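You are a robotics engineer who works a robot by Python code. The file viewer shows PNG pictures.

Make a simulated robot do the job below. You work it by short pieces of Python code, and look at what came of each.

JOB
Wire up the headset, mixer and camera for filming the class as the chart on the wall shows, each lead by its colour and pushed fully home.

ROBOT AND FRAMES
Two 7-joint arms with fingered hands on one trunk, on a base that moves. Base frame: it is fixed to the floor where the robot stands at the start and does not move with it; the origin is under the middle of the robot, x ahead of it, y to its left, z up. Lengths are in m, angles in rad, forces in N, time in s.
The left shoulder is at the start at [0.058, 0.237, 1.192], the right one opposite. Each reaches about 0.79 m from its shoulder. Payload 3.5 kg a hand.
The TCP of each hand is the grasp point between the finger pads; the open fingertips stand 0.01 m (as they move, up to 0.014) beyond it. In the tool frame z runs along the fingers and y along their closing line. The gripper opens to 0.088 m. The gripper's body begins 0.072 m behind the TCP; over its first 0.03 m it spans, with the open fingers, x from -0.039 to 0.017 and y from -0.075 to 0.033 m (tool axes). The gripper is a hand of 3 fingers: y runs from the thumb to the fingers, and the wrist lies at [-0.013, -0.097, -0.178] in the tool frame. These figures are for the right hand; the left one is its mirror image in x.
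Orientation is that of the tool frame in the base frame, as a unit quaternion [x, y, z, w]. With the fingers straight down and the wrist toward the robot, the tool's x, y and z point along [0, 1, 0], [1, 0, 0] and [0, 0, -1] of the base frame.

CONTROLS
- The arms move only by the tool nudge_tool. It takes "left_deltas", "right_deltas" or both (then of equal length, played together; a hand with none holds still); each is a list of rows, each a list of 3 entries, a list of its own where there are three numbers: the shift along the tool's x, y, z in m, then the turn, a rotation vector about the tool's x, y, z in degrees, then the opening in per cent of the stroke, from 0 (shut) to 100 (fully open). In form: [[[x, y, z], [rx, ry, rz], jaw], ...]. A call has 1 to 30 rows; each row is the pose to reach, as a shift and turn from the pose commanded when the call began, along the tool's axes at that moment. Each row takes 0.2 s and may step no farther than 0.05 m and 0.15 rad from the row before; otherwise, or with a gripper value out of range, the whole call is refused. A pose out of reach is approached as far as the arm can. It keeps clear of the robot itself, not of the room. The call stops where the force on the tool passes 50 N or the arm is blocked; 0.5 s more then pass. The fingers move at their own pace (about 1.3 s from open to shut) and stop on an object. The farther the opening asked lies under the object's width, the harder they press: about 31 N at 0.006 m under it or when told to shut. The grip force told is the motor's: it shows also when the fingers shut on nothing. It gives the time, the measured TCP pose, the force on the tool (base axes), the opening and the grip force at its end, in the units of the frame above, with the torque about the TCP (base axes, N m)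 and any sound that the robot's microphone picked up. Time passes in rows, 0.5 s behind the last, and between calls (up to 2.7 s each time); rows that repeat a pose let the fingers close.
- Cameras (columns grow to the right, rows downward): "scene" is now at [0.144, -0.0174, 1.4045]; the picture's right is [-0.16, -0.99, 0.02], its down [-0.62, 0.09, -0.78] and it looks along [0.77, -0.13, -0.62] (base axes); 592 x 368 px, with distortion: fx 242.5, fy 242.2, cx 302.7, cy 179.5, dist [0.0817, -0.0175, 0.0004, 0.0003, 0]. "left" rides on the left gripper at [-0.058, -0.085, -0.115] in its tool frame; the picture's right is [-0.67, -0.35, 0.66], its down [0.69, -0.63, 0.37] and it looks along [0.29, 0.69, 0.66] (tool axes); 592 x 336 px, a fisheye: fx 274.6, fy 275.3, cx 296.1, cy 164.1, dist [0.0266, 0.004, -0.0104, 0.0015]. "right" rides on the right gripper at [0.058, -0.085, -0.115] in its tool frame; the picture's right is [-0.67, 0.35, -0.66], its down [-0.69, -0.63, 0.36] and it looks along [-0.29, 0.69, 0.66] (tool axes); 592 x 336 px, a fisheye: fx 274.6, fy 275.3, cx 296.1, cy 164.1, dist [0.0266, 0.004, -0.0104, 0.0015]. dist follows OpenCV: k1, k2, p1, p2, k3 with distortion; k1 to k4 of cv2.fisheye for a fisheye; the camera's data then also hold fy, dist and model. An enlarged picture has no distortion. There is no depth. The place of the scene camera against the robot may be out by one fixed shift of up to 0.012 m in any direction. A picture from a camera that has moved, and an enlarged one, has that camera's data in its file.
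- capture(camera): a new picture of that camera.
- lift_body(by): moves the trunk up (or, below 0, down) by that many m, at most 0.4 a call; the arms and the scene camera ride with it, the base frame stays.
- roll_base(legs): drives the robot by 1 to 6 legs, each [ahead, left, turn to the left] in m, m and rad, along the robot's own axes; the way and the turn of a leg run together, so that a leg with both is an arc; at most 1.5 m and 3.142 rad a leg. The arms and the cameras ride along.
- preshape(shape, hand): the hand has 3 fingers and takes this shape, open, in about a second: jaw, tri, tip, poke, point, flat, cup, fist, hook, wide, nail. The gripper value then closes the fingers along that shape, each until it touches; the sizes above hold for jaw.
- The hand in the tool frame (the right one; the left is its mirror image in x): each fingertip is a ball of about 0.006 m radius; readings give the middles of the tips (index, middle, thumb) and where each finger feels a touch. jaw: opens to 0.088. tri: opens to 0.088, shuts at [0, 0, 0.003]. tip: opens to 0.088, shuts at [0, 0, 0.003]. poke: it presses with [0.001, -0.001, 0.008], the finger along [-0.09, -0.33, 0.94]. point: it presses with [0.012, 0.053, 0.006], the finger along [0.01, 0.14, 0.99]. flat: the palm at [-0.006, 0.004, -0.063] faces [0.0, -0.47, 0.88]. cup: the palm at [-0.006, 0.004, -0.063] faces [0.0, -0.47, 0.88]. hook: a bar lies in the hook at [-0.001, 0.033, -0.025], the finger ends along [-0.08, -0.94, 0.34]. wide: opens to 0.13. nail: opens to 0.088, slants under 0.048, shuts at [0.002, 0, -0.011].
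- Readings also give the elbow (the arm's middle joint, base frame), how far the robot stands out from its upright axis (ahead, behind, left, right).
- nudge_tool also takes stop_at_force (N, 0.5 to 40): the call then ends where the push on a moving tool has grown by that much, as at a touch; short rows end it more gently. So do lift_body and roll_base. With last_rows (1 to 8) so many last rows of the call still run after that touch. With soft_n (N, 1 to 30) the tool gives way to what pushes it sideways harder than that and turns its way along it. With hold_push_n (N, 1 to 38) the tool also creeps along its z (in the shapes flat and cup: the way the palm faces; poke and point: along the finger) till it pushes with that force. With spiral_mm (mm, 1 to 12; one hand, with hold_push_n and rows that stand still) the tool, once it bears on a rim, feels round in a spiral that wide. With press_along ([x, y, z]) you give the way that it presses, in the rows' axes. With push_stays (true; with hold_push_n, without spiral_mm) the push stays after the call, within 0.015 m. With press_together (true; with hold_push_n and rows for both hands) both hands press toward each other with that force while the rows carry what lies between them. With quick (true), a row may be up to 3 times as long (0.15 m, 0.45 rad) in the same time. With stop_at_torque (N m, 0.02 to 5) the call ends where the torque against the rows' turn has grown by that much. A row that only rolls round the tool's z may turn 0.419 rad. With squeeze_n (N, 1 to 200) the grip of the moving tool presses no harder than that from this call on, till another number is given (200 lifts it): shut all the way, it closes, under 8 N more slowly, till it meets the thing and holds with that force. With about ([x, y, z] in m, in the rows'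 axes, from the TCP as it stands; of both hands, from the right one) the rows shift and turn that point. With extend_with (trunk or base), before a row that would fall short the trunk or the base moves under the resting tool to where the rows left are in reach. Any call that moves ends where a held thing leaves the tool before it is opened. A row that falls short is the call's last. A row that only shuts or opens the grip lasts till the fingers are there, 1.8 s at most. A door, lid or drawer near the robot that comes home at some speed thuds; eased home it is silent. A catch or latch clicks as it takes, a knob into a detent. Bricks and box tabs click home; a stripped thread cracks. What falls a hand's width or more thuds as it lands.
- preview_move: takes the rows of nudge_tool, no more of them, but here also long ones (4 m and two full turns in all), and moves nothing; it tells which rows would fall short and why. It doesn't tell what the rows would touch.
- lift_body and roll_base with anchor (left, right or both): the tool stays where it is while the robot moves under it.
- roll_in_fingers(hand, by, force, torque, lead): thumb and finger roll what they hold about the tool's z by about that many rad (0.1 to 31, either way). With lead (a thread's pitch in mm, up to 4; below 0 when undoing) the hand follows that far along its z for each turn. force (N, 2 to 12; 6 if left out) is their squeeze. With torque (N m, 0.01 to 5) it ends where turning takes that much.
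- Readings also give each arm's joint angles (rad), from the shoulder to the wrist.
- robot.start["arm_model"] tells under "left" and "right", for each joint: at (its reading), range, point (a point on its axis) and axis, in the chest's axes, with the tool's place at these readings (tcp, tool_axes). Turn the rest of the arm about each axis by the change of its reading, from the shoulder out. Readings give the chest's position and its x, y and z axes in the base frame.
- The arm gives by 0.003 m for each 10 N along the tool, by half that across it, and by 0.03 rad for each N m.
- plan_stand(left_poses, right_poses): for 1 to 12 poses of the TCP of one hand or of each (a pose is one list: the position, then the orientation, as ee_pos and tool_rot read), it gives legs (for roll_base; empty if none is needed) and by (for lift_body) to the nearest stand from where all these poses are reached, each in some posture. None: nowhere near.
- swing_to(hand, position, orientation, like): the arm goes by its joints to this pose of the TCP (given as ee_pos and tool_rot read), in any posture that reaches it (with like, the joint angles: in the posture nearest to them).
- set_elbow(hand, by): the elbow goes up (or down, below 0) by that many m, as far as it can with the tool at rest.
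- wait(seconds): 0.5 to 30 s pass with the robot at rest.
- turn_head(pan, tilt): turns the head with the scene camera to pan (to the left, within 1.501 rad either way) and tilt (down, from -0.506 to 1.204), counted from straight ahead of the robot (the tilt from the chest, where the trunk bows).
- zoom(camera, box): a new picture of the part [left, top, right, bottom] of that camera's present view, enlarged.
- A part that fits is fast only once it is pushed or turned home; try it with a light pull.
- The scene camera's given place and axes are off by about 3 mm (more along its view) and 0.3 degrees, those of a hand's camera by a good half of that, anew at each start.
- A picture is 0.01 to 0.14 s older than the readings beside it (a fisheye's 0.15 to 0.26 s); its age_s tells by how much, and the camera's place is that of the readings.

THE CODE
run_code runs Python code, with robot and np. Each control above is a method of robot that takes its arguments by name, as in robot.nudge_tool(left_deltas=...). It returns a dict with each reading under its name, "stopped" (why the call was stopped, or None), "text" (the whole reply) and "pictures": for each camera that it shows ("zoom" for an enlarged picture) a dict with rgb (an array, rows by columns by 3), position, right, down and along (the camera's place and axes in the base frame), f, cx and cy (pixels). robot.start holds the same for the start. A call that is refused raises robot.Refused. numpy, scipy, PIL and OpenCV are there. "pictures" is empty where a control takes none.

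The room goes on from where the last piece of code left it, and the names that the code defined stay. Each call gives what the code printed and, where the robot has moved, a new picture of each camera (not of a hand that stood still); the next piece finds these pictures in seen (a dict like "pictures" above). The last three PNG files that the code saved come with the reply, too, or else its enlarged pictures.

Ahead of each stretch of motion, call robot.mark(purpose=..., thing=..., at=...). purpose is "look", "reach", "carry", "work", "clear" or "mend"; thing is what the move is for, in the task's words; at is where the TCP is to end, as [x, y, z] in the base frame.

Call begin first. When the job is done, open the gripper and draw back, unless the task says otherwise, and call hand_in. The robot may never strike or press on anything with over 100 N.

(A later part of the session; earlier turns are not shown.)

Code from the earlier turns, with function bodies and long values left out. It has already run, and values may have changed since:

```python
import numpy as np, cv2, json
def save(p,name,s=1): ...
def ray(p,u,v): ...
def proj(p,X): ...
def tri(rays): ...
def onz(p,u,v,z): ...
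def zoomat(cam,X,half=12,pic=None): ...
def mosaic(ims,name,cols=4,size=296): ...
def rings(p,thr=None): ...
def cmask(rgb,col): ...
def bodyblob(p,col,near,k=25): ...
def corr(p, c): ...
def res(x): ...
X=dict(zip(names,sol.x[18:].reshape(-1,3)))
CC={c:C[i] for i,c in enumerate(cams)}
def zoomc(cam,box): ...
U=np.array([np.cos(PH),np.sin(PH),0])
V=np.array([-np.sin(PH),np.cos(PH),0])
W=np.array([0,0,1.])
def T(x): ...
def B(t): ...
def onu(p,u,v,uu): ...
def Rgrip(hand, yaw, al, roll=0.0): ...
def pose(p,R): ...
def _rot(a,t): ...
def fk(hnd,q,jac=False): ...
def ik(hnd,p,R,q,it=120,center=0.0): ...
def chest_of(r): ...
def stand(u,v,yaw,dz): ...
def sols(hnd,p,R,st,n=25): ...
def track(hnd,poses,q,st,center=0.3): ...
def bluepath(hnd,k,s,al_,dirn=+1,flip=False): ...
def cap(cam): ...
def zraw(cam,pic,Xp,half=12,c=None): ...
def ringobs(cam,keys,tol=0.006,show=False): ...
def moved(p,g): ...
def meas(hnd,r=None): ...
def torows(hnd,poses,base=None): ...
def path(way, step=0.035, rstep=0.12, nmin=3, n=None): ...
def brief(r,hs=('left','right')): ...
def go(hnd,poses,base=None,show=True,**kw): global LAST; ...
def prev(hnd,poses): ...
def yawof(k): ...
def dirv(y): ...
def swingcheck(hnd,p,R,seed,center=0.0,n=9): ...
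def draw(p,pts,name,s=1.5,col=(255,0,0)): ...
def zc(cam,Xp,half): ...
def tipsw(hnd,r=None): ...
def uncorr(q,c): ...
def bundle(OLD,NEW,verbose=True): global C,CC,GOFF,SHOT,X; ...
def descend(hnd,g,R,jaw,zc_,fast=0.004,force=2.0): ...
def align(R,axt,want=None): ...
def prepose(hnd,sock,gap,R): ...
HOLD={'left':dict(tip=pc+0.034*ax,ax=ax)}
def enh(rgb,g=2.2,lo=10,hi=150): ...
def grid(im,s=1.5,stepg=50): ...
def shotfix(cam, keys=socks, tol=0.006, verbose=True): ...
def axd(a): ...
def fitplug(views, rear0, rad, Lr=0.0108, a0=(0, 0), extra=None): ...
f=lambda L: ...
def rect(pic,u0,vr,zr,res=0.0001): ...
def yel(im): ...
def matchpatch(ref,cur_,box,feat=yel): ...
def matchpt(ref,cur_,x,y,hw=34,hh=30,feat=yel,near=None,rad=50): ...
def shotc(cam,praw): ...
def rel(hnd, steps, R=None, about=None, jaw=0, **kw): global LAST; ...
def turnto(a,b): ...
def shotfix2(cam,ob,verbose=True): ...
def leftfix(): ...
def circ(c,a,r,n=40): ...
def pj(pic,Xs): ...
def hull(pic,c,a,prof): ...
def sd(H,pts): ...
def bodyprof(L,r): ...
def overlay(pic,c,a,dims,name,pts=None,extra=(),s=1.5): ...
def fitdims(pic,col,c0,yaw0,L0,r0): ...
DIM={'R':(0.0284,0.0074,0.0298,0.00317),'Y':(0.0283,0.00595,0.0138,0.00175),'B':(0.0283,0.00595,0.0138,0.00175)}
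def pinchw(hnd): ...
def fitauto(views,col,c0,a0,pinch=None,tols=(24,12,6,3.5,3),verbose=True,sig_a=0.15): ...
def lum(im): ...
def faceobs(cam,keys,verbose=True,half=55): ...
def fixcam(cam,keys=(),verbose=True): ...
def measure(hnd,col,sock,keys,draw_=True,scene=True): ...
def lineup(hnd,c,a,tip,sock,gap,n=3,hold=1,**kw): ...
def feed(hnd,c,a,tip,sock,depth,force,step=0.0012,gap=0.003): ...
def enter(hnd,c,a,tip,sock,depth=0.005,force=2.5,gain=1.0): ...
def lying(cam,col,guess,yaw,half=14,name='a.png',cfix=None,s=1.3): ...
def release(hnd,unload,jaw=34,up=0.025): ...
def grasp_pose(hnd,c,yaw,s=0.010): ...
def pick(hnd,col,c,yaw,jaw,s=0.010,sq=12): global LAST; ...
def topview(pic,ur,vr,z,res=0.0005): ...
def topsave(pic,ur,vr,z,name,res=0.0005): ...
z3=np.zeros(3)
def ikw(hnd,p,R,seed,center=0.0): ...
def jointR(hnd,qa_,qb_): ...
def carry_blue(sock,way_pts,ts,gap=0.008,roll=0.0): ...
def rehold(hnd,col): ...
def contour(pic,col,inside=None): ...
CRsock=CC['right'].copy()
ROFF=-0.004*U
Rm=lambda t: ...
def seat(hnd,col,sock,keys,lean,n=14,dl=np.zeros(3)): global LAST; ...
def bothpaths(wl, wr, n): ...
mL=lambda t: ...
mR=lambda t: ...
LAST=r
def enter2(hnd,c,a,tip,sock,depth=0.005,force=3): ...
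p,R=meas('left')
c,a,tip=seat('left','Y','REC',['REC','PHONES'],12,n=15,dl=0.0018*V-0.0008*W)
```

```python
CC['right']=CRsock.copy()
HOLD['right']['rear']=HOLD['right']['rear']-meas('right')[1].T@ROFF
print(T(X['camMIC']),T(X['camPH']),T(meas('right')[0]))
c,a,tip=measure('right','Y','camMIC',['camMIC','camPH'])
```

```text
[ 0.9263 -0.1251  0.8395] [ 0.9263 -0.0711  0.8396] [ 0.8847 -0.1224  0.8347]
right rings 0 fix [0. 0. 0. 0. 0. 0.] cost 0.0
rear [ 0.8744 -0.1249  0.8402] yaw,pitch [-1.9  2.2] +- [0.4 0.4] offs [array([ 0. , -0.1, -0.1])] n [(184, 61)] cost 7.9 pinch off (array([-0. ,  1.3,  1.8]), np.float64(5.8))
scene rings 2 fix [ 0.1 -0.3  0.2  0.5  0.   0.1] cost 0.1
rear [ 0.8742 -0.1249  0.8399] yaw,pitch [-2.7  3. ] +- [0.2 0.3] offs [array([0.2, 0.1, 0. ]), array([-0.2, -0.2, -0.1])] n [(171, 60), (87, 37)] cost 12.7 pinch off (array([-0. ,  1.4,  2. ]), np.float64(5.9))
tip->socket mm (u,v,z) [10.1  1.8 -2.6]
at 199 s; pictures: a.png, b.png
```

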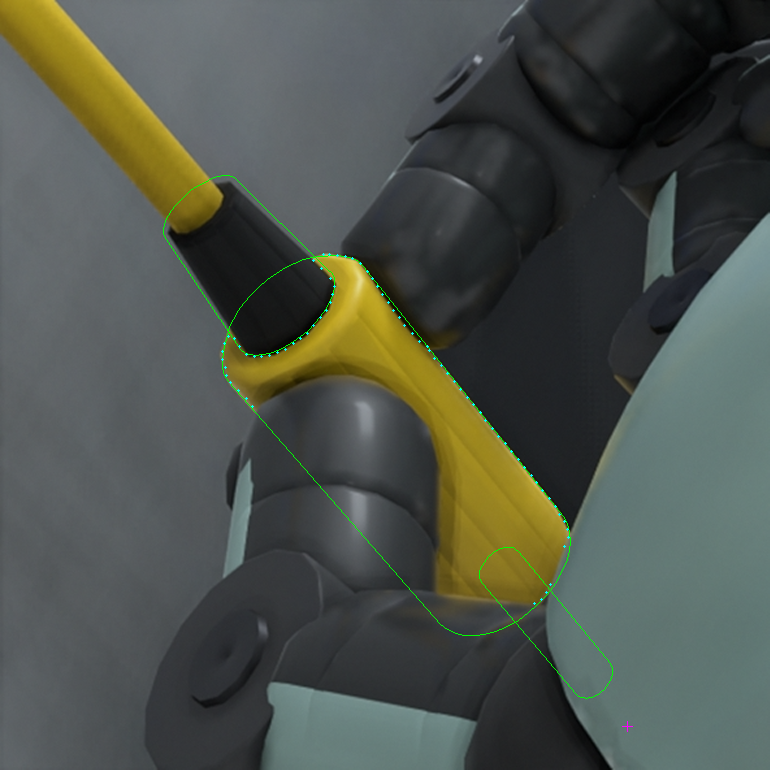

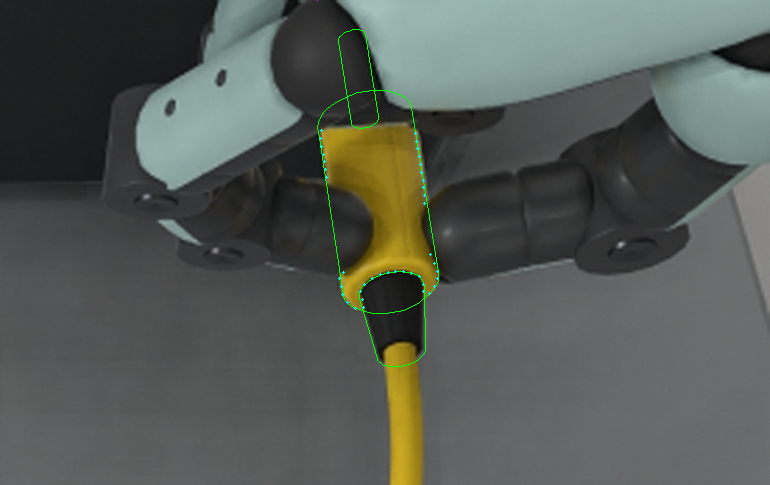

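```python
ch=fixcam('left',['REC','PHONES','camPH','camMIC'])
zl=corr(zraw('left',cap('left'),tip,30),ch)
overlay(zl,c,a,DIM['Y'],'a.png',None,[X['camMIC'],X['camPH']],s=1.3)
```

```text
left face ties 95 median shift (v,z) mm [2.1 0.3] [0.2 0.5]
left rings 2 fix [-1.3 -1.   2.2  0.5  1.5  2.2] cost 3.5
at 199 s; pictures: a.png
```

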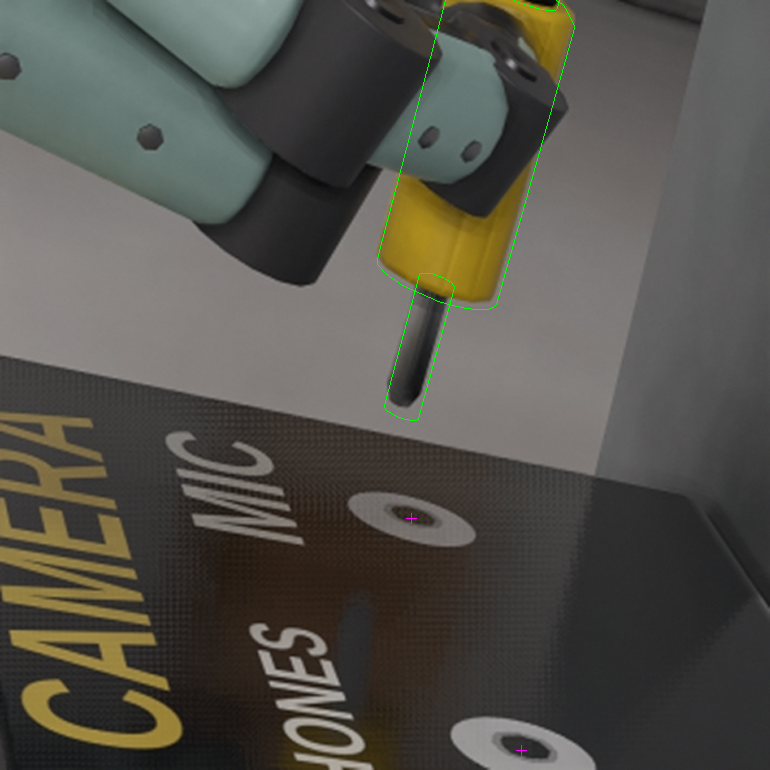

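```python
p,R=meas('right')
a2=a.copy();a2[2]*=0.6;a2/=np.linalg.norm(a2)
robot.mark(purpose='carry',thing='yellow lead, plug into CAMERA MIC',at=(p+X['camMIC']-tip+0.005*U).tolist())
r=enter2('right',c,a2,tip,'camMIC')
c,a,tip=measure('right','Y','camMIC',['camMIC','camPH'])
ch=fixcam('left',['REC','PHONES','camPH','camMIC'])
zl=corr(zraw('left',cap('left'),X['camMIC']-0.008*U,30),ch)
overlay(zl,c,a,DIM['Y'],'c.png',None,[X['camMIC'],X['camPH']],s=1.3)
```

```text
stopped: None t 201.1
right T [ 0.8973 -0.123   0.8328] F(T) [-1.  -0.7  0.6] tq [ 0.01 -0.03 -0.02] gap 0.0047 grip 12.0 q [1.04, 0.817, -1.021, 0.908, 2.316, -1.201, -1.316] elb [ 0.59 -0.26  1.09]
   tips [[0.0034, 0.006, -0.0112], [-0.0066, -0.0006, -0.0496], [0.0018, -0.0119, -0.0112]] axes(T) y [ 0.029  1.    -0.004] z [ 0.22  -0.01  -0.975]
{'left_touch': [[-0.0012, 0.0035, -0.0079], None, [-0.0043, -0.008, -0.0082]], 'right_touch': [[0.0025, 0.0034, -0.0076], None, [0.0006, -0.0076, -0.0081]], "right joints allow a turn about the tool's z of": [0.698, -0.524]}
right rings 0 fix [0. 0. 0. 0. 0. 0.] cost 0.0
rear [ 0.8894 -0.1268  0.8391] yaw,pitch [3.2 0.1] +- [0.3 0.4] offs [array([ 0. , -0.1, -0.1])] n [(189, 59)] cost 5.9 pinch off (array([-0.1,  1.5,  1.1]), np.float64(4.6))
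scene rings 2 fix [ 0.1 -0.4  0.2  0.6 -0.   0.1] cost 0.2
rear [ 0.8888 -0.1269  0.8384] yaw,pitch [2.6 0.6] +- [0.2 0.3] offs [array([0.7, 0.2, 0.4]), array([-0.7, -0.3, -0.5])] n [(189, 58), (94, 36)] cost 15.7 pinch off (array([-0.1,  1.6,  1.7]), np.float64(5.3))
tip->socket mm (u,v,z) [-4.5 -0.1  0.7]
left face ties 83 median shift (v,z) mm [1.5 0. ] [0.3 0.5]
left rings 2 fix [-1.4 -0.9  2.2  0.5  1.5  2.1] cost 3.4
at 201 s; pictures: scene, right, a.png, b.png, c.png
```

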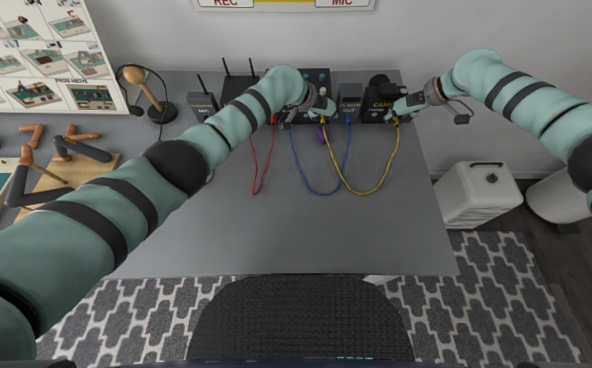

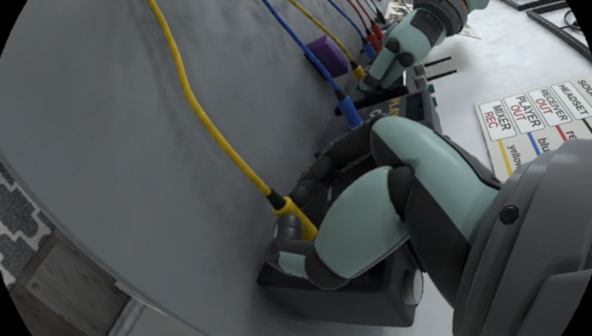

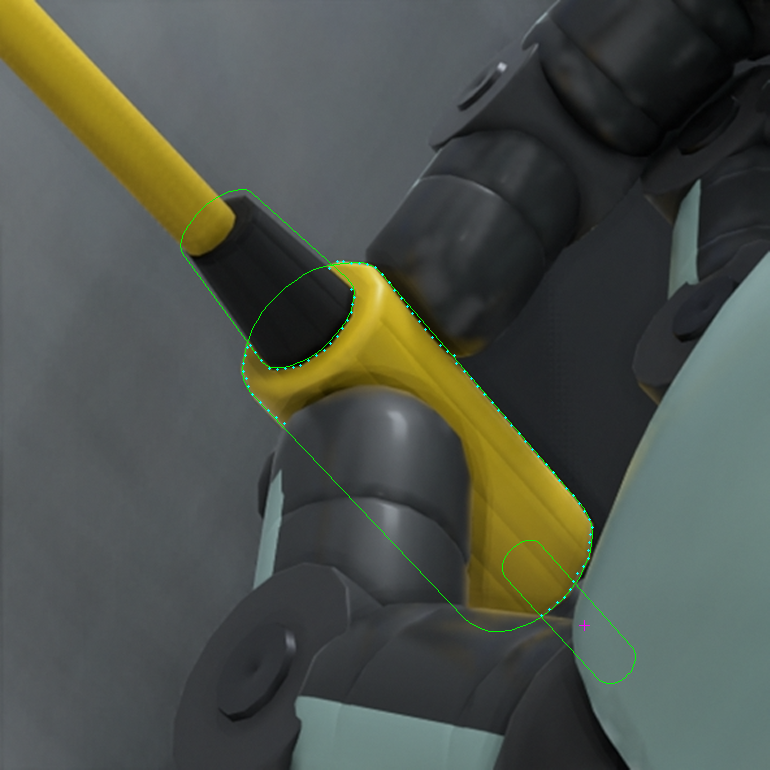

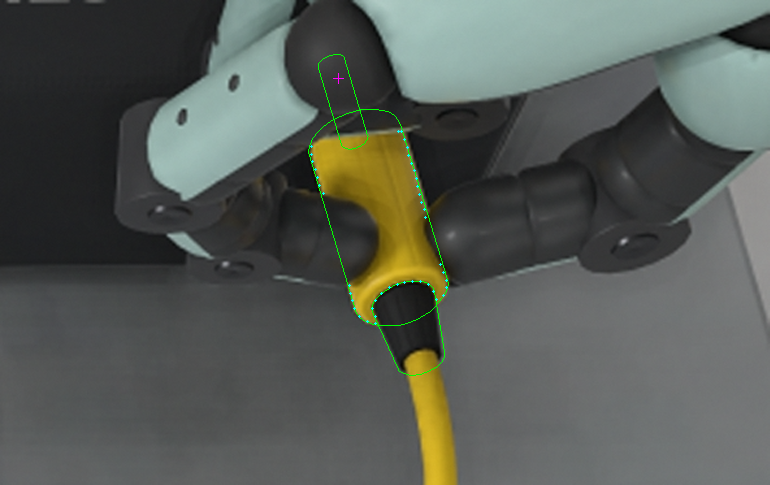

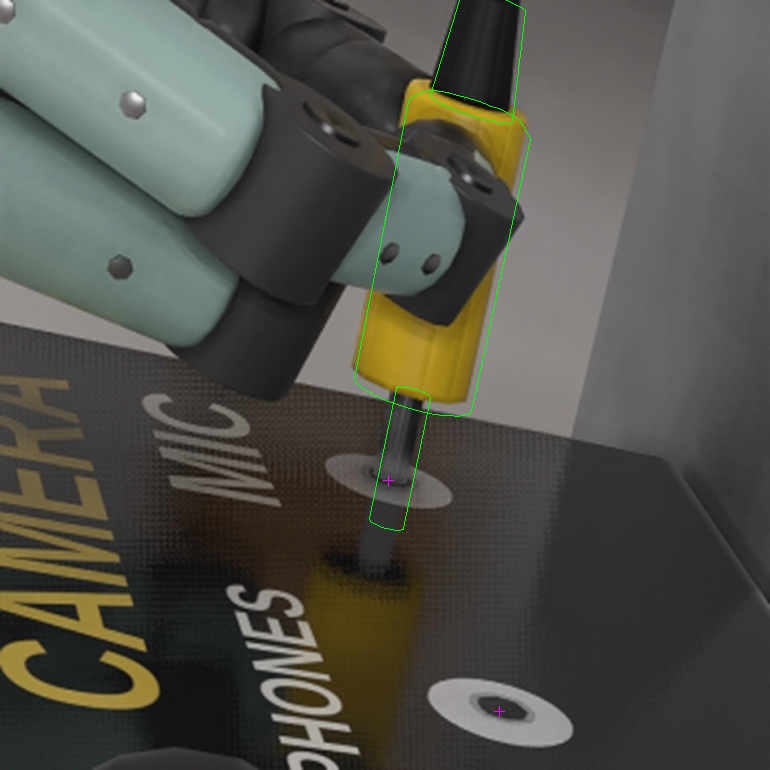

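```python
p,R=meas('right')
robot.mark(purpose='work',thing='yellow lead, plug into CAMERA MIC',at=(p+0.011*U).tolist())
c,a,tip=seat('right','Y','camMIC',['camMIC','camPH'],8,n=14,dl=0.0012*V)
ch=fixcam('left',['REC','PHONES','camPH','camMIC'])
zl=corr(zraw('left',cap('left'),X['camMIC']-0.008*U,30),ch)
overlay(zl,c,a,DIM['Y'],'c.png',None,[X['camMIC'],X['camPH']],s=1.3)
```

```text
stopped: None t 204.3
right T [ 0.9119 -0.1211  0.8382] F(T) [-4.1 -1.5 11.1] tq [-0.03  0.1   0.04] gap 0.0 grip 4.7 q [1.0, 0.836, -0.976, 0.983, 2.227, -1.061, -1.408] elb [ 0.58 -0.26  1.08]
   tips [[0.0026, 0.0047, -0.0109], [-0.0084, -0.0042, -0.0394], [0.0023, -0.0054, -0.0133]] axes(T) y [ 0.021  1.    -0.007] z [ 0.357 -0.014 -0.934]
{'left_touch': [[-0.0012, 0.0043, -0.0072], None, [-0.0042, -0.0069, -0.0079]], 'right_touch': [[0.0045, 0.0008, -0.0079], None, [0.0049, -0.003, -0.0079]], "right joints allow a turn about the tool's z of": [0.698, -0.698]}
None
stopped: None t 205.9
right T [ 0.9184 -0.1197  0.8394] F(T) [-13.8   2.1  10.7] tq [-0.08 -0.16  0.16] gap 0.0007 grip 5.0 q [1.018, 0.801, -0.965, 0.915, 2.241, -1.091, -1.44] elb [ 0.59 -0.26  1.08]
   tips [[0.004, 0.0033, -0.0105], [-0.0082, -0.0028, -0.0424], [0.0021, -0.0053, -0.0136]] axes(T) y [ 0.013  1.    -0.007] z [ 0.363 -0.011 -0.932]
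{'left_mean force': [-11.83, 1.54, -3.85], 'left_touch': [[-0.001, 0.0037, -0.0062], None, [-0.0044, -0.007, -0.0078]], 'right_mean force': [-6.45, 3.93, 9.54], 'right_touch': [[0.0061, 0.0001, -0.0085], [-0.0143, 0.0248, -0.0229], [0.0047, -0.0036, -0.0095]], "right joints allow a turn about the tool's z of": [0.698, -0.524]}
right rings 0 fix [0. 0. 0. 0. 0. 0.] cost 0.0
rear [ 0.8923 -0.1254  0.838 ] yaw,pitch [1.2 4.4] +- [0.4 0.6] offs [array([ 0. , -0.3, -0.5])] n [(249, 61)] cost 30.8 pinch off (array([-0.6,  3.7,  6.4]), np.float64(18.4))
scene rings 2 fix [ 0.1 -0.3  0.2  0.5 -0.   0. ] cost 0.1
rear [ 0.8922 -0.1249  0.8373] yaw,pitch [0.7 5. ] +- [0.2 0.3] offs [array([ 0.4, -0.4, -0. ]), array([-0.4,  0.2, -0.5])] n [(249, 61), (122, 34)] cost 36.2 pinch off (array([-0.6,  3.4,  6.9]), np.float64(18.6))
tip->socket mm (u,v,z) [-7.8 -0.6 -1.4]
left face ties 60 median shift (v,z) mm [1.5 0.1] [0.2 0.4]
left rings 2 fix [-1.  -0.7  1.7  0.5  1.1  1.7] cost 2.3
at 206 s; pictures: scene, right, a.png, b.png, c.png
```

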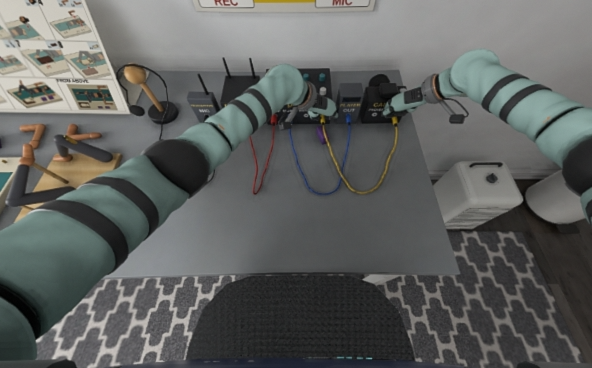

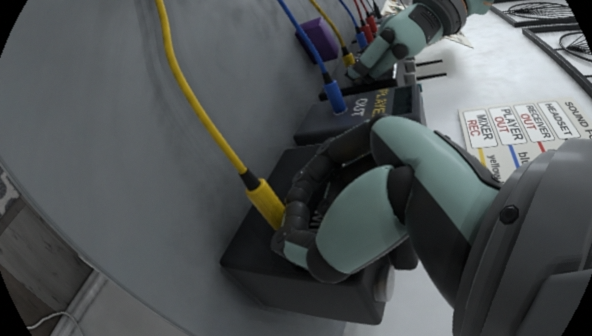

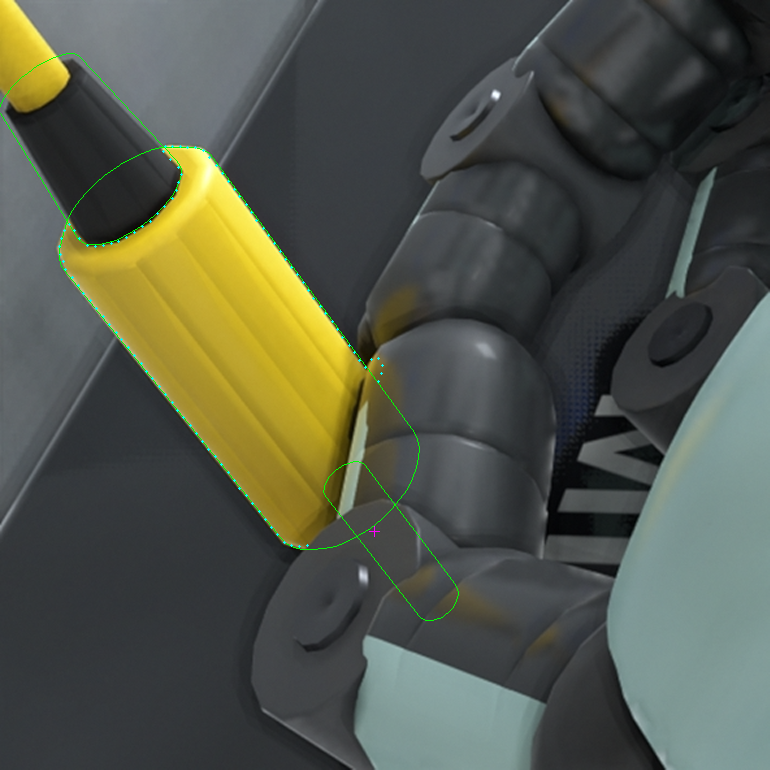

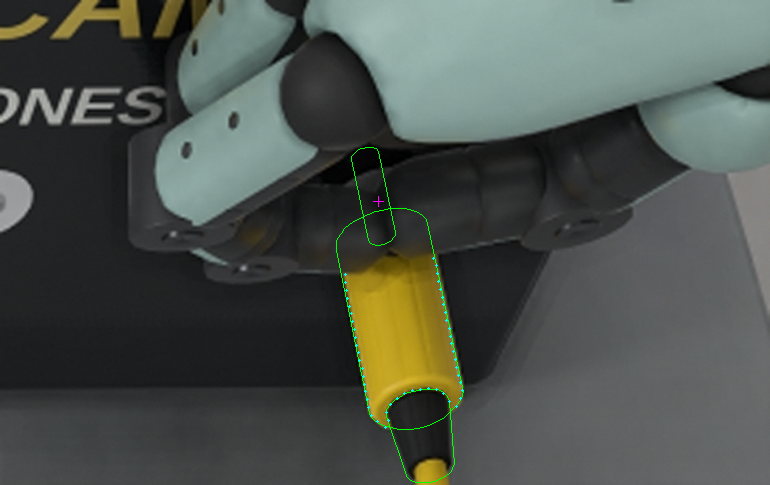

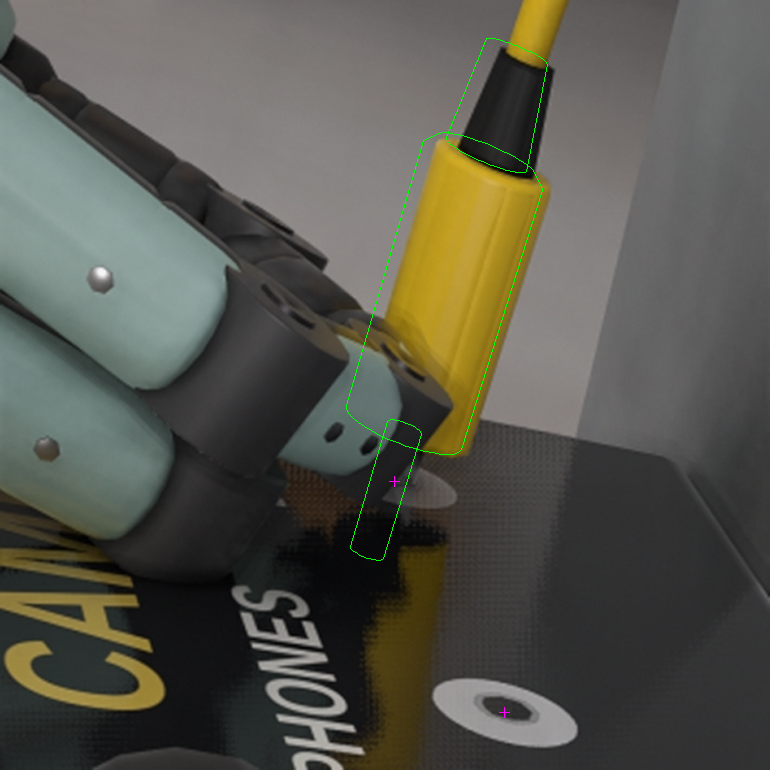

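```python
print(HOLD['left'])
p,R=meas('right')
robot.mark(purpose='mend',thing='yellow lead, pinch the plug at CAMERA MIC again',at=(p-0.016*U-0.003*W).tolist())
r=rel('right',[(-0.001*U+0.003*W,z3,8),(-0.003*U+0.004*W,z3,20),(-0.005*U+0.004*W,z3,25),(-0.010*U+0.003*W,z3,25),(-0.015*U+0.002*W,z3,25),(-0.017*U+0.002*W,z3,25)],squeeze_n=22)
ch=fixcam('left',['REC','PHONES','camPH','camMIC'])
zl=corr(zraw('left',cap('left'),X['camMIC']-0.016*U,30),ch)
zs=corr(zraw('scene',cap('scene'),X['camMIC']-0.016*U,9),fixcam('scene'))
zr=corr(zraw('right',cap('right'),X['camMIC']-0.02*U,55),fixcam('right',['camMIC','camPH']))
c,a,info=fitauto([(zr,4,0.0006),(zs,3,0.0004),(zl,3,0.0004)],'Y',c,a)
tip=c+a*0.0421;print(T(X['camMIC']-tip)*1000)
overlay(zr,c+info[0][1],a,DIM['Y'],'a.png',info[0][0],[X['camMIC']],s=1.3)
overlay(zs,c+info[1][1],a,DIM['Y'],'b.png',info[1][0],[X['camMIC']],s=1.3)
overlay(zl,c+info[2][1],a,DIM['Y'],'c.png',info[2][0],[X['camMIC']],s=1.3)
```

```text
{'tip': array([ 0.0211, -0.0037,  0.0036]), 'ax': array([ 0.9022, -0.0623,  0.4268]), 'rear': array([-0.0169, -0.0011, -0.0144])}
stopped: None t 208.0
right T [ 0.9091 -0.12    0.8368] F(T) [-0.1 -0.6 -0.2] tq [ 0.02 -0.02  0.  ] gap 0.0226 grip 0.0 q [0.981, 0.853, -0.97, 1.026, 2.206, -1.047, -1.391] elb [ 0.58 -0.27  1.08]
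   tips [[0.0019, 0.0167, -0.0094], [-0.0074, -0.0031, -0.0394], [0.0016, -0.0175, -0.0118]] axes(T) y [ 0.019  1.    -0.007] z [ 0.357 -0.013 -0.934]
{'left_touch': [[-0.0005, 0.0038, -0.0066], None, [-0.0053, -0.0078, -0.0078]], "right joints allow a turn about the tool's z of": [0.524, -1.047]}
left face ties 69 median shift (v,z) mm [0.9 1. ] [0.8 0.4]
left rings 2 fix [-0.3 -0.8  3.2  0.2  1.   1. ] cost 3.1
scene rings 2 fix [ 0.1 -0.3  0.2  0.6  0.   0.1] cost 0.1
right rings 0 fix [0. 0. 0. 0. 0. 0.] cost 0.0
rear [ 0.8925 -0.1253  0.8381] yaw,pitch [0.3 1.9] +- [0.2 0.3] offs [array([1. , 0.5, 0.6]), array([-0.3, -0. , -0.3]), array([-0.2, -0.2,  0. ])] n [(192, 55), (143, 37), (120, 34)] cost 21.8 pinch off None
[-8.2449 -0.0452  0.0423]
at 208 s; pictures: scene, right, a.png, b.png, c.png
```

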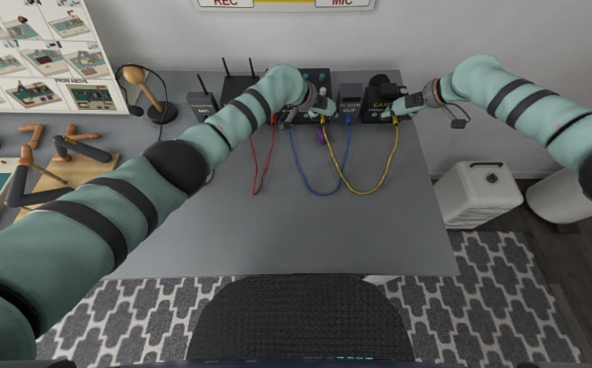

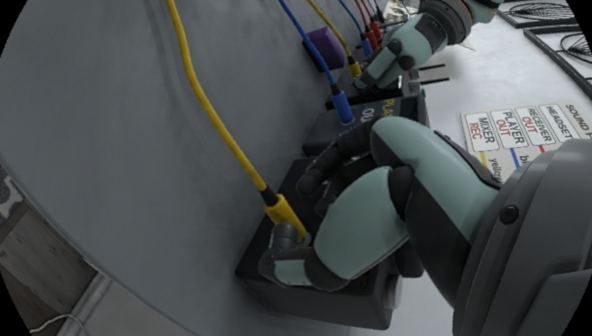

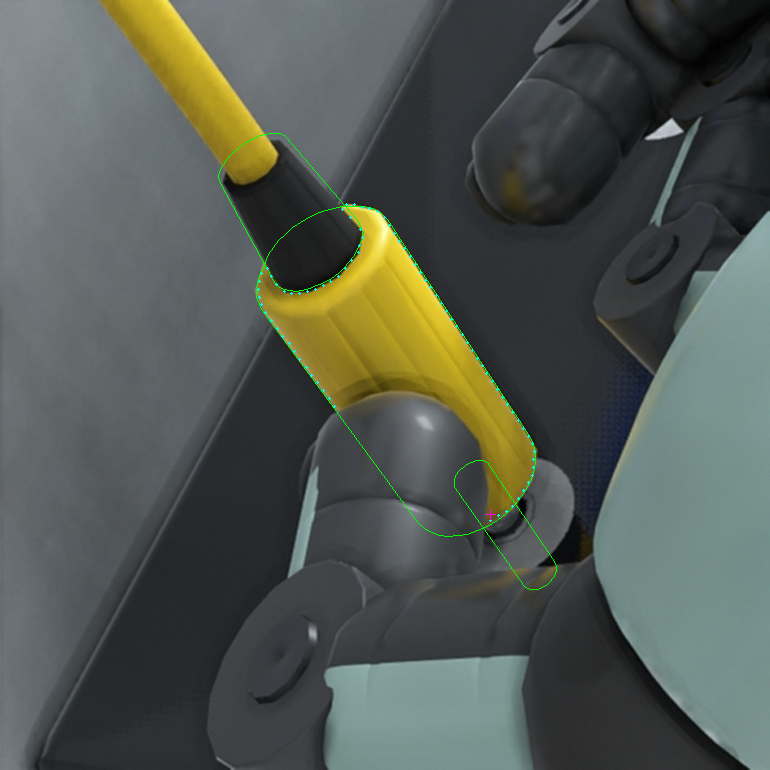

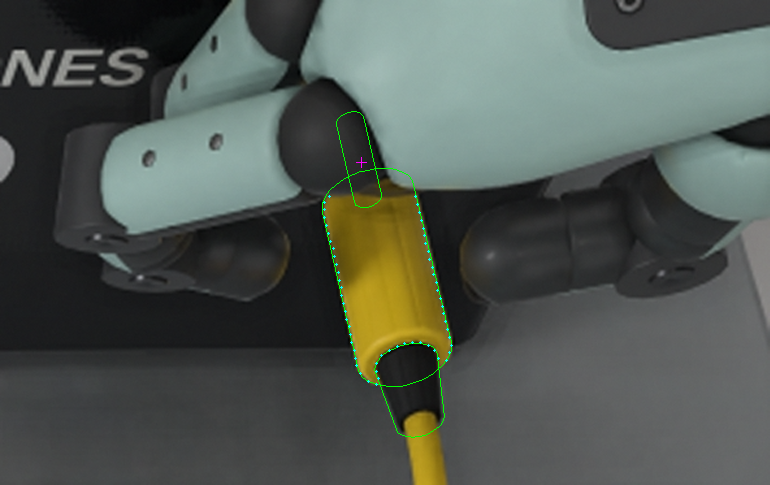

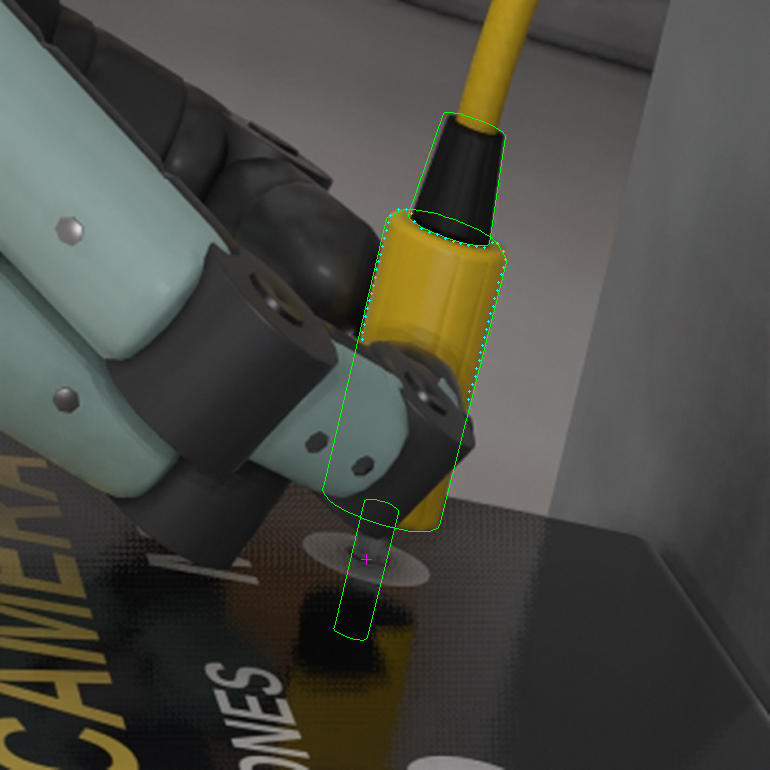

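```python
p,R=meas('right')
Pt=c+a*0.0065+0.0015*V
d=Pt-(p+R@np.array([0.002,-0.001,-0.0085]));print(T(d))
robot.mark(purpose='mend',thing='yellow lead, pinch the plug at CAMERA MIC again',at=(p+d).tolist())
dv=(d@V)*V
r=rel('right',[(dv*0.8+(d-dv)*0.4,z3,25),(dv+(d-dv)*0.85,z3,25),(d,z3,22),(d,z3,0)],squeeze_n=22)
HOLD['right']=dict(ax=meas('right')[1].T@a,rear=meas('right')[1].T@(c-meas('right')[0]))
c,a,tip=measure('right','Y','camMIC',['camMIC','camPH'])
zl=corr(zraw('left',cap('left'),X['camMIC']-0.016*U,30),ch)
overlay(zl,c,a,DIM['Y'],'c.png',None,[X['camMIC']],s=1.3)
```

```text
[-0.0052 -0.0028 -0.0057]
stopped: None t 209.9
right T [ 0.9022 -0.1224  0.8317] F(T) [ 1.2  0.9 -0.5] tq [-0.03  0.04  0.02] gap 0.0084 grip 22.3 q [0.96, 0.862, -0.967, 1.047, 2.199, -1.033, -1.398] elb [ 0.58 -0.27  1.08]
   tips [[0.0035, 0.0072, -0.0112], [-0.0079, -0.003, -0.0417], [0.0019, -0.0115, -0.0132]] axes(T) y [ 0.017  1.    -0.01 ] z [ 0.356 -0.015 -0.935]
{'left_touch': [[-0.0004, 0.0033, -0.0073], None, [-0.0049, -0.0079, -0.0082]], 'right_touch': [[0.0007, 0.0027, -0.0092], None, [0.0003, -0.0084, -0.0107]], "right joints allow a turn about the tool's z of": [0.524, -3.142]}
right rings 0 fix [0. 0. 0. 0. 0. 0.] cost 0.0
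rear [ 0.892  -0.1268  0.8393] yaw,pitch [ 1.7 -0.4] +- [0.4 0.4] offs [array([ 0. , -0.1, -0.1])] n [(164, 71)] cost 5.3 pinch off (array([-0. ,  1.5,  1.6]), np.float64(6.2))
scene rings 2 fix [ 0.1 -0.3  0.2  0.6  0.   0. ] cost 0.1
rear [ 0.8929 -0.1257  0.8385] yaw,pitch [ 1.5 -0. ] +- [0.3 0.3] offs [array([-0.1, -0.4, -0. ]), array([ 0.1,  0.4, -0.1])] n [(167, 70), (53, 38)] cost 11.5 pinch off (array([-0. ,  0.5,  2.4]), np.float64(5.2))
tip->socket mm (u,v,z) [-8.7 -0.5  1.1]
at 210 s; pictures: scene, right, a.png, b.png, c.png
```

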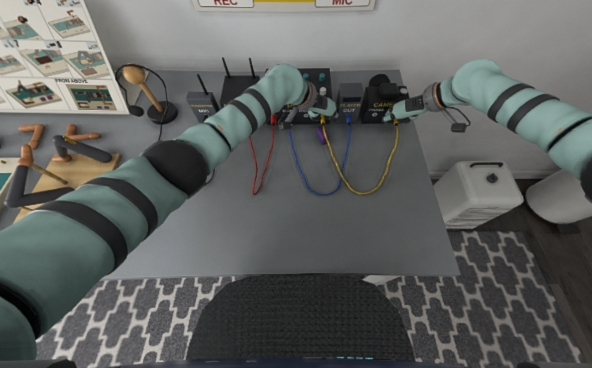

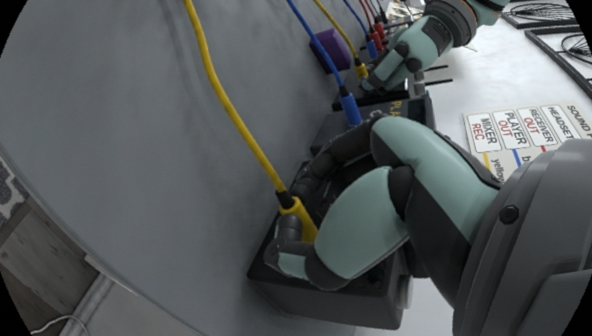

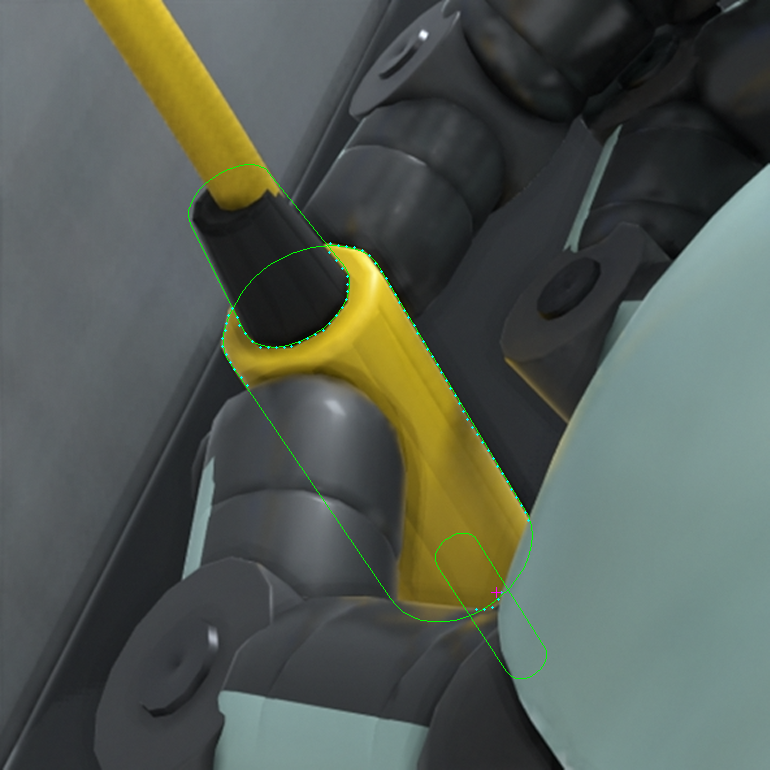

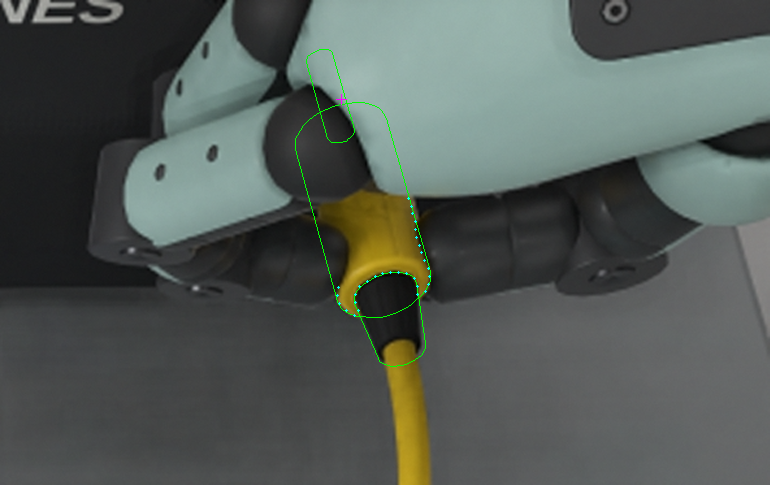

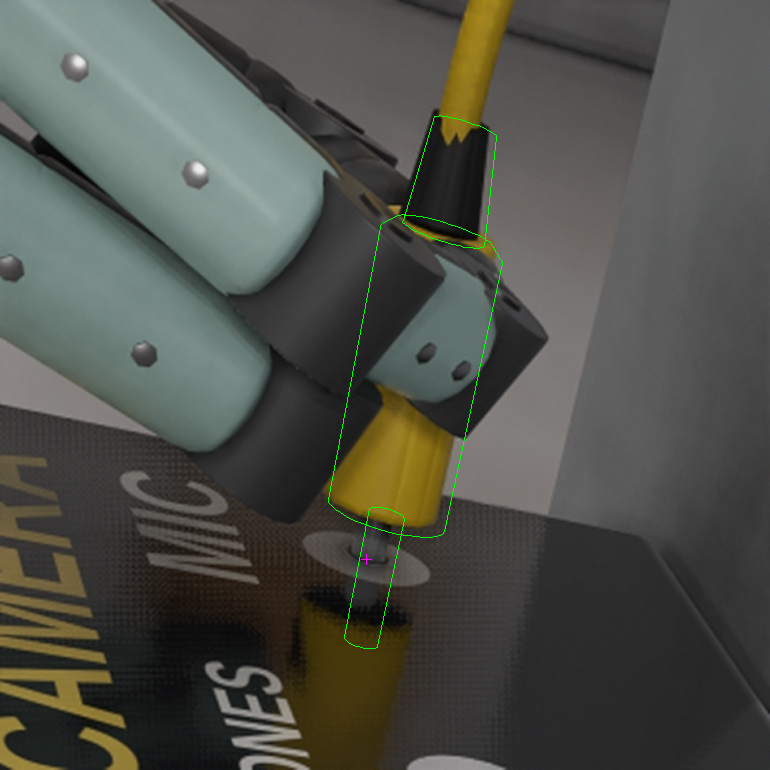

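```python
p,R=meas('right')
robot.mark(purpose='work',thing='yellow lead, plug into CAMERA MIC',at=(p+0.007*U).tolist())
r=rel('right',[(U*0.001*i+0.0005*V*min(1,i/3),z3) for i in range(1,11)],stop_at_force=15,squeeze_n=22);print(r.get('heard'))
p,R=meas('right');HOLD['right']['ax']=R.T@U;HOLD['right']['rear']=R.T@(X['camMIC']-0.029*U-p)
c,a,tip=measure('right','Y','camMIC',['camMIC','camPH'])
zl=corr(zraw('left',cap('left'),X['camMIC']-0.012*U,24),ch)
overlay(zl,c,a,DIM['Y'],'c.png',None,[X['camMIC']],s=1.3)
```

```text
stopped: None t 212.4
right T [ 0.9087 -0.1227  0.8302] F(T) [-9.2  0.8 -0.1] tq [ 0.02 -0.08  0.  ] gap 0.0055 grip 22.0 q [0.977, 0.833, -0.958, 0.988, 2.213, -1.059, -1.419] elb [ 0.58 -0.27  1.08]
   tips [[0.0032, 0.0072, -0.0105], [-0.0067, -0.0013, -0.049], [0.0026, -0.0106, -0.013]] axes(T) y [ 0.018  1.    -0.01 ] z [ 0.356 -0.015 -0.934]
{'left_touch': [[-0.0003, 0.0036, -0.0066], None, [-0.0048, -0.0067, -0.0076]], 'right_touch': [[0.0019, 0.0043, -0.0101], None, [0.0029, -0.0072, -0.0109]], "right joints allow a turn about the tool's z of": [0.698, -0.873], 'heard': 'snap'}
snap
right rings 0 fix [0. 0. 0. 0. 0. 0.] cost 0.0
rear [ 0.8964 -0.124   0.8415] yaw,pitch [-0.3 -1.9] +- [0.4 0.4] offs [array([ 0. , -0. ,  0.1])] n [(171, 71)] cost 5.5 pinch off (array([-0.1,  0.1, -2.1]), np.float64(6.4))
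scene rings 2 fix [ 0.1 -0.3  0.2  0.5  0.   0. ] cost 0.1
rear [ 0.896 -0.124  0.841] yaw,pitch [-0.5 -1.7] +- [0.3 0.3] offs [array([ 0.4, -0.1,  0.6]), array([-0.4,  0. , -0.4])] n [(170, 71), (61, 39)] cost 11.9 pinch off (array([-0.1,  0.1, -1.7]), np.float64(6.8))
tip->socket mm (u,v,z) [-11.7  -0.8  -0.3]
at 212 s; pictures: scene, right, a.png, b.png, c.png
```

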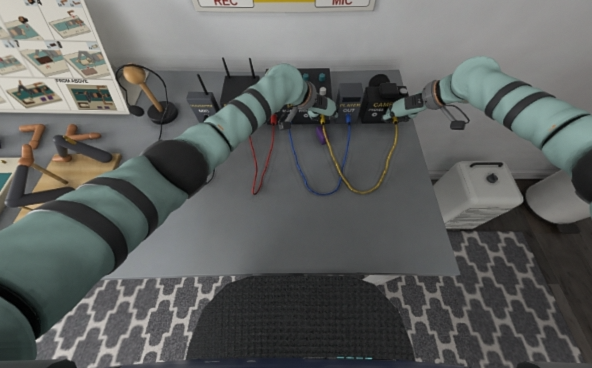

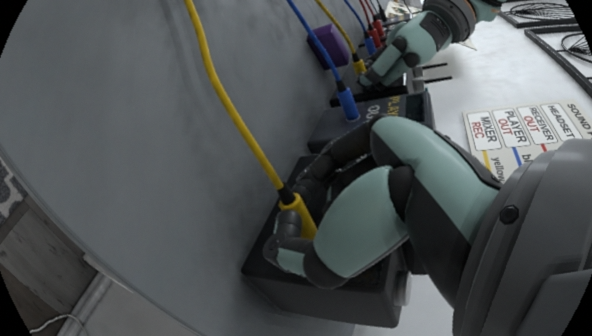

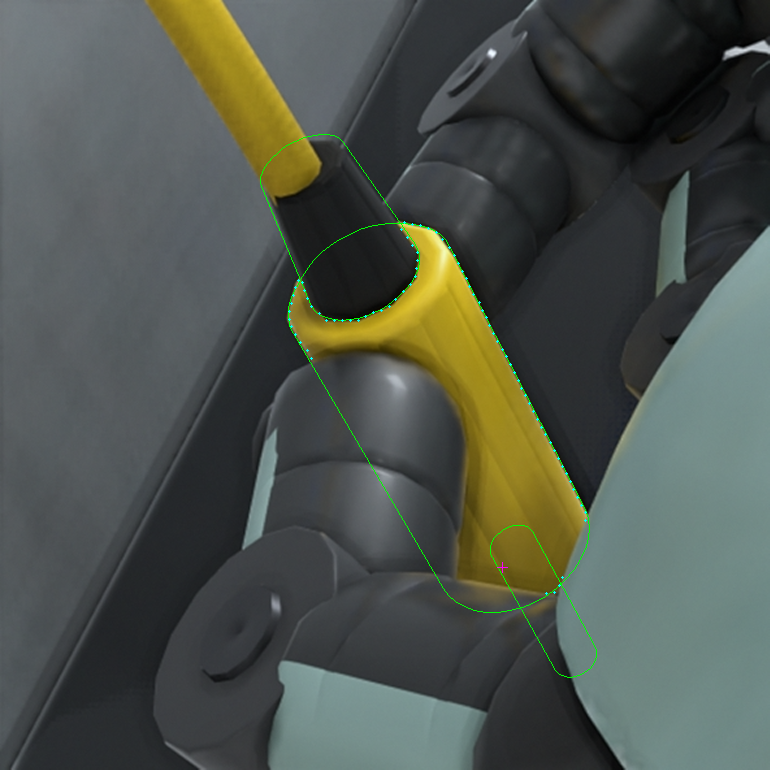

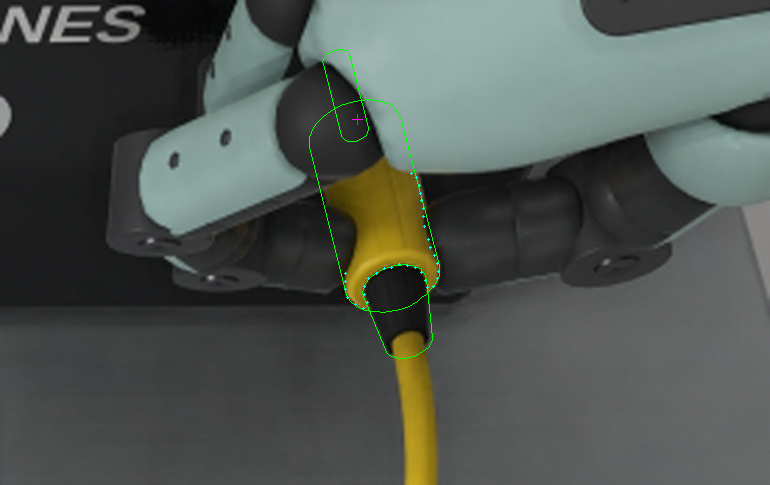

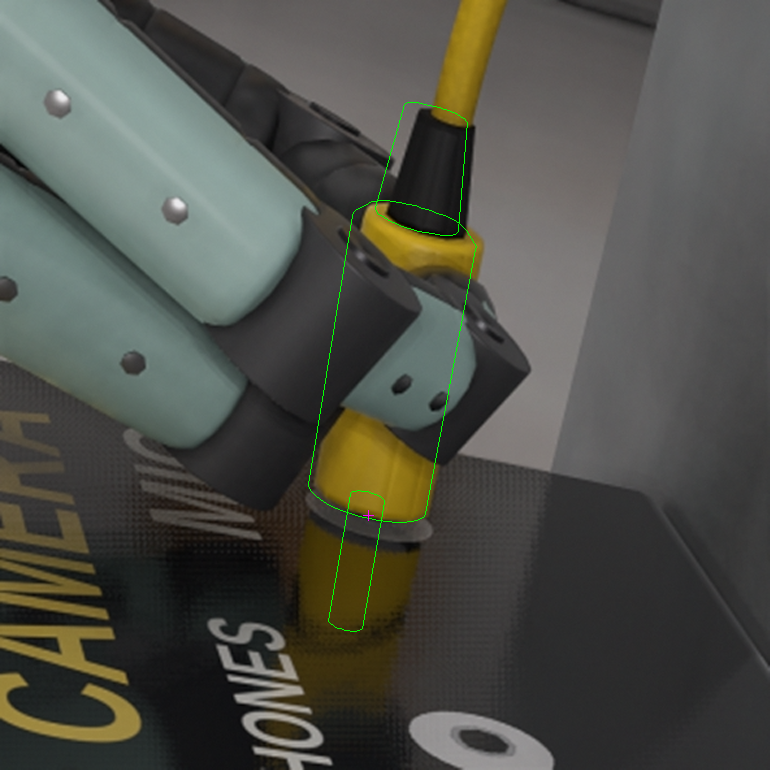

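```python
p,R=meas('right')
r=robot.nudge_tool(right_deltas=[[[0,0,0],[0,0,0],0]]*6,hold_push_n=17,squeeze_n=28,press_along=(R.T@U).tolist());LAST=r;brief(r,('right',))
p,R=meas('right');HOLD['right']['ax']=R.T@U;HOLD['right']['rear']=R.T@(X['camMIC']-0.029*U-p)
c,a,tip=measure('right','Y','camMIC',['camMIC','camPH'])
zl=corr(zraw('left',cap('left'),X['camMIC']-0.012*U,24),ch)
overlay(zl,c,a,DIM['Y'],'c.png',None,[X['camMIC']],s=1.3)
```

```text
stopped: None t 213.8
right T [ 0.9104 -0.1227  0.8306] F(T) [-17.4   4.    0.7] tq [-0.02 -0.14  0.08] gap 0.0057 grip 28.1 q [0.984, 0.819, -0.955, 0.96, 2.218, -1.073, -1.429] elb [ 0.58 -0.26  1.07]
   tips [[0.0031, 0.0072, -0.0108], [-0.0067, -0.0013, -0.049], [0.0026, -0.0106, -0.013]] axes(T) y [ 0.017  1.    -0.008] z [ 0.355 -0.013 -0.935]
{'left_mean force': [-11.19, 1.97, -2.47], 'left_touch': [[0.0, 0.0036, -0.0069], None, [-0.0051, -0.0077, -0.0074]], 'right_mean force': [-12.01, 5.73, 0.09], 'right_touch': [[0.0004, 0.004, -0.0092], None, [0.0031, -0.0067, -0.0117]], "right joints allow a turn about the tool's z of": [0.698, -0.698]}
right rings 0 fix [0. 0. 0. 0. 0. 0.] cost 0.0
rear [ 0.8984 -0.1248  0.839 ] yaw,pitch [ 0.5 -1.3] +- [0.4 0.4] offs [array([-0. , -0.1, -0.1])] n [(165, 71)] cost 4.1 pinch off (array([0. , 0.9, 0.9]), np.float64(6.7))
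scene rings 2 fix [ 0.1 -0.3  0.2  0.5  0.   0.1] cost 0.2
rear [ 0.8984 -0.1248  0.8389] yaw,pitch [ 0.2 -1. ] +- [0.3 0.3] offs [array([ 0. , -0.1, -0.1]), array([-0.,  0., -0.])] n [(162, 71), (64, 39)] cost 8.2 pinch off (array([0. , 0.9, 1. ]), np.float64(6.6))
tip->socket mm (u,v,z) [-14.2  -0.5   1.3]
at 214 s; pictures: scene, a.png, b.png, c.png
```

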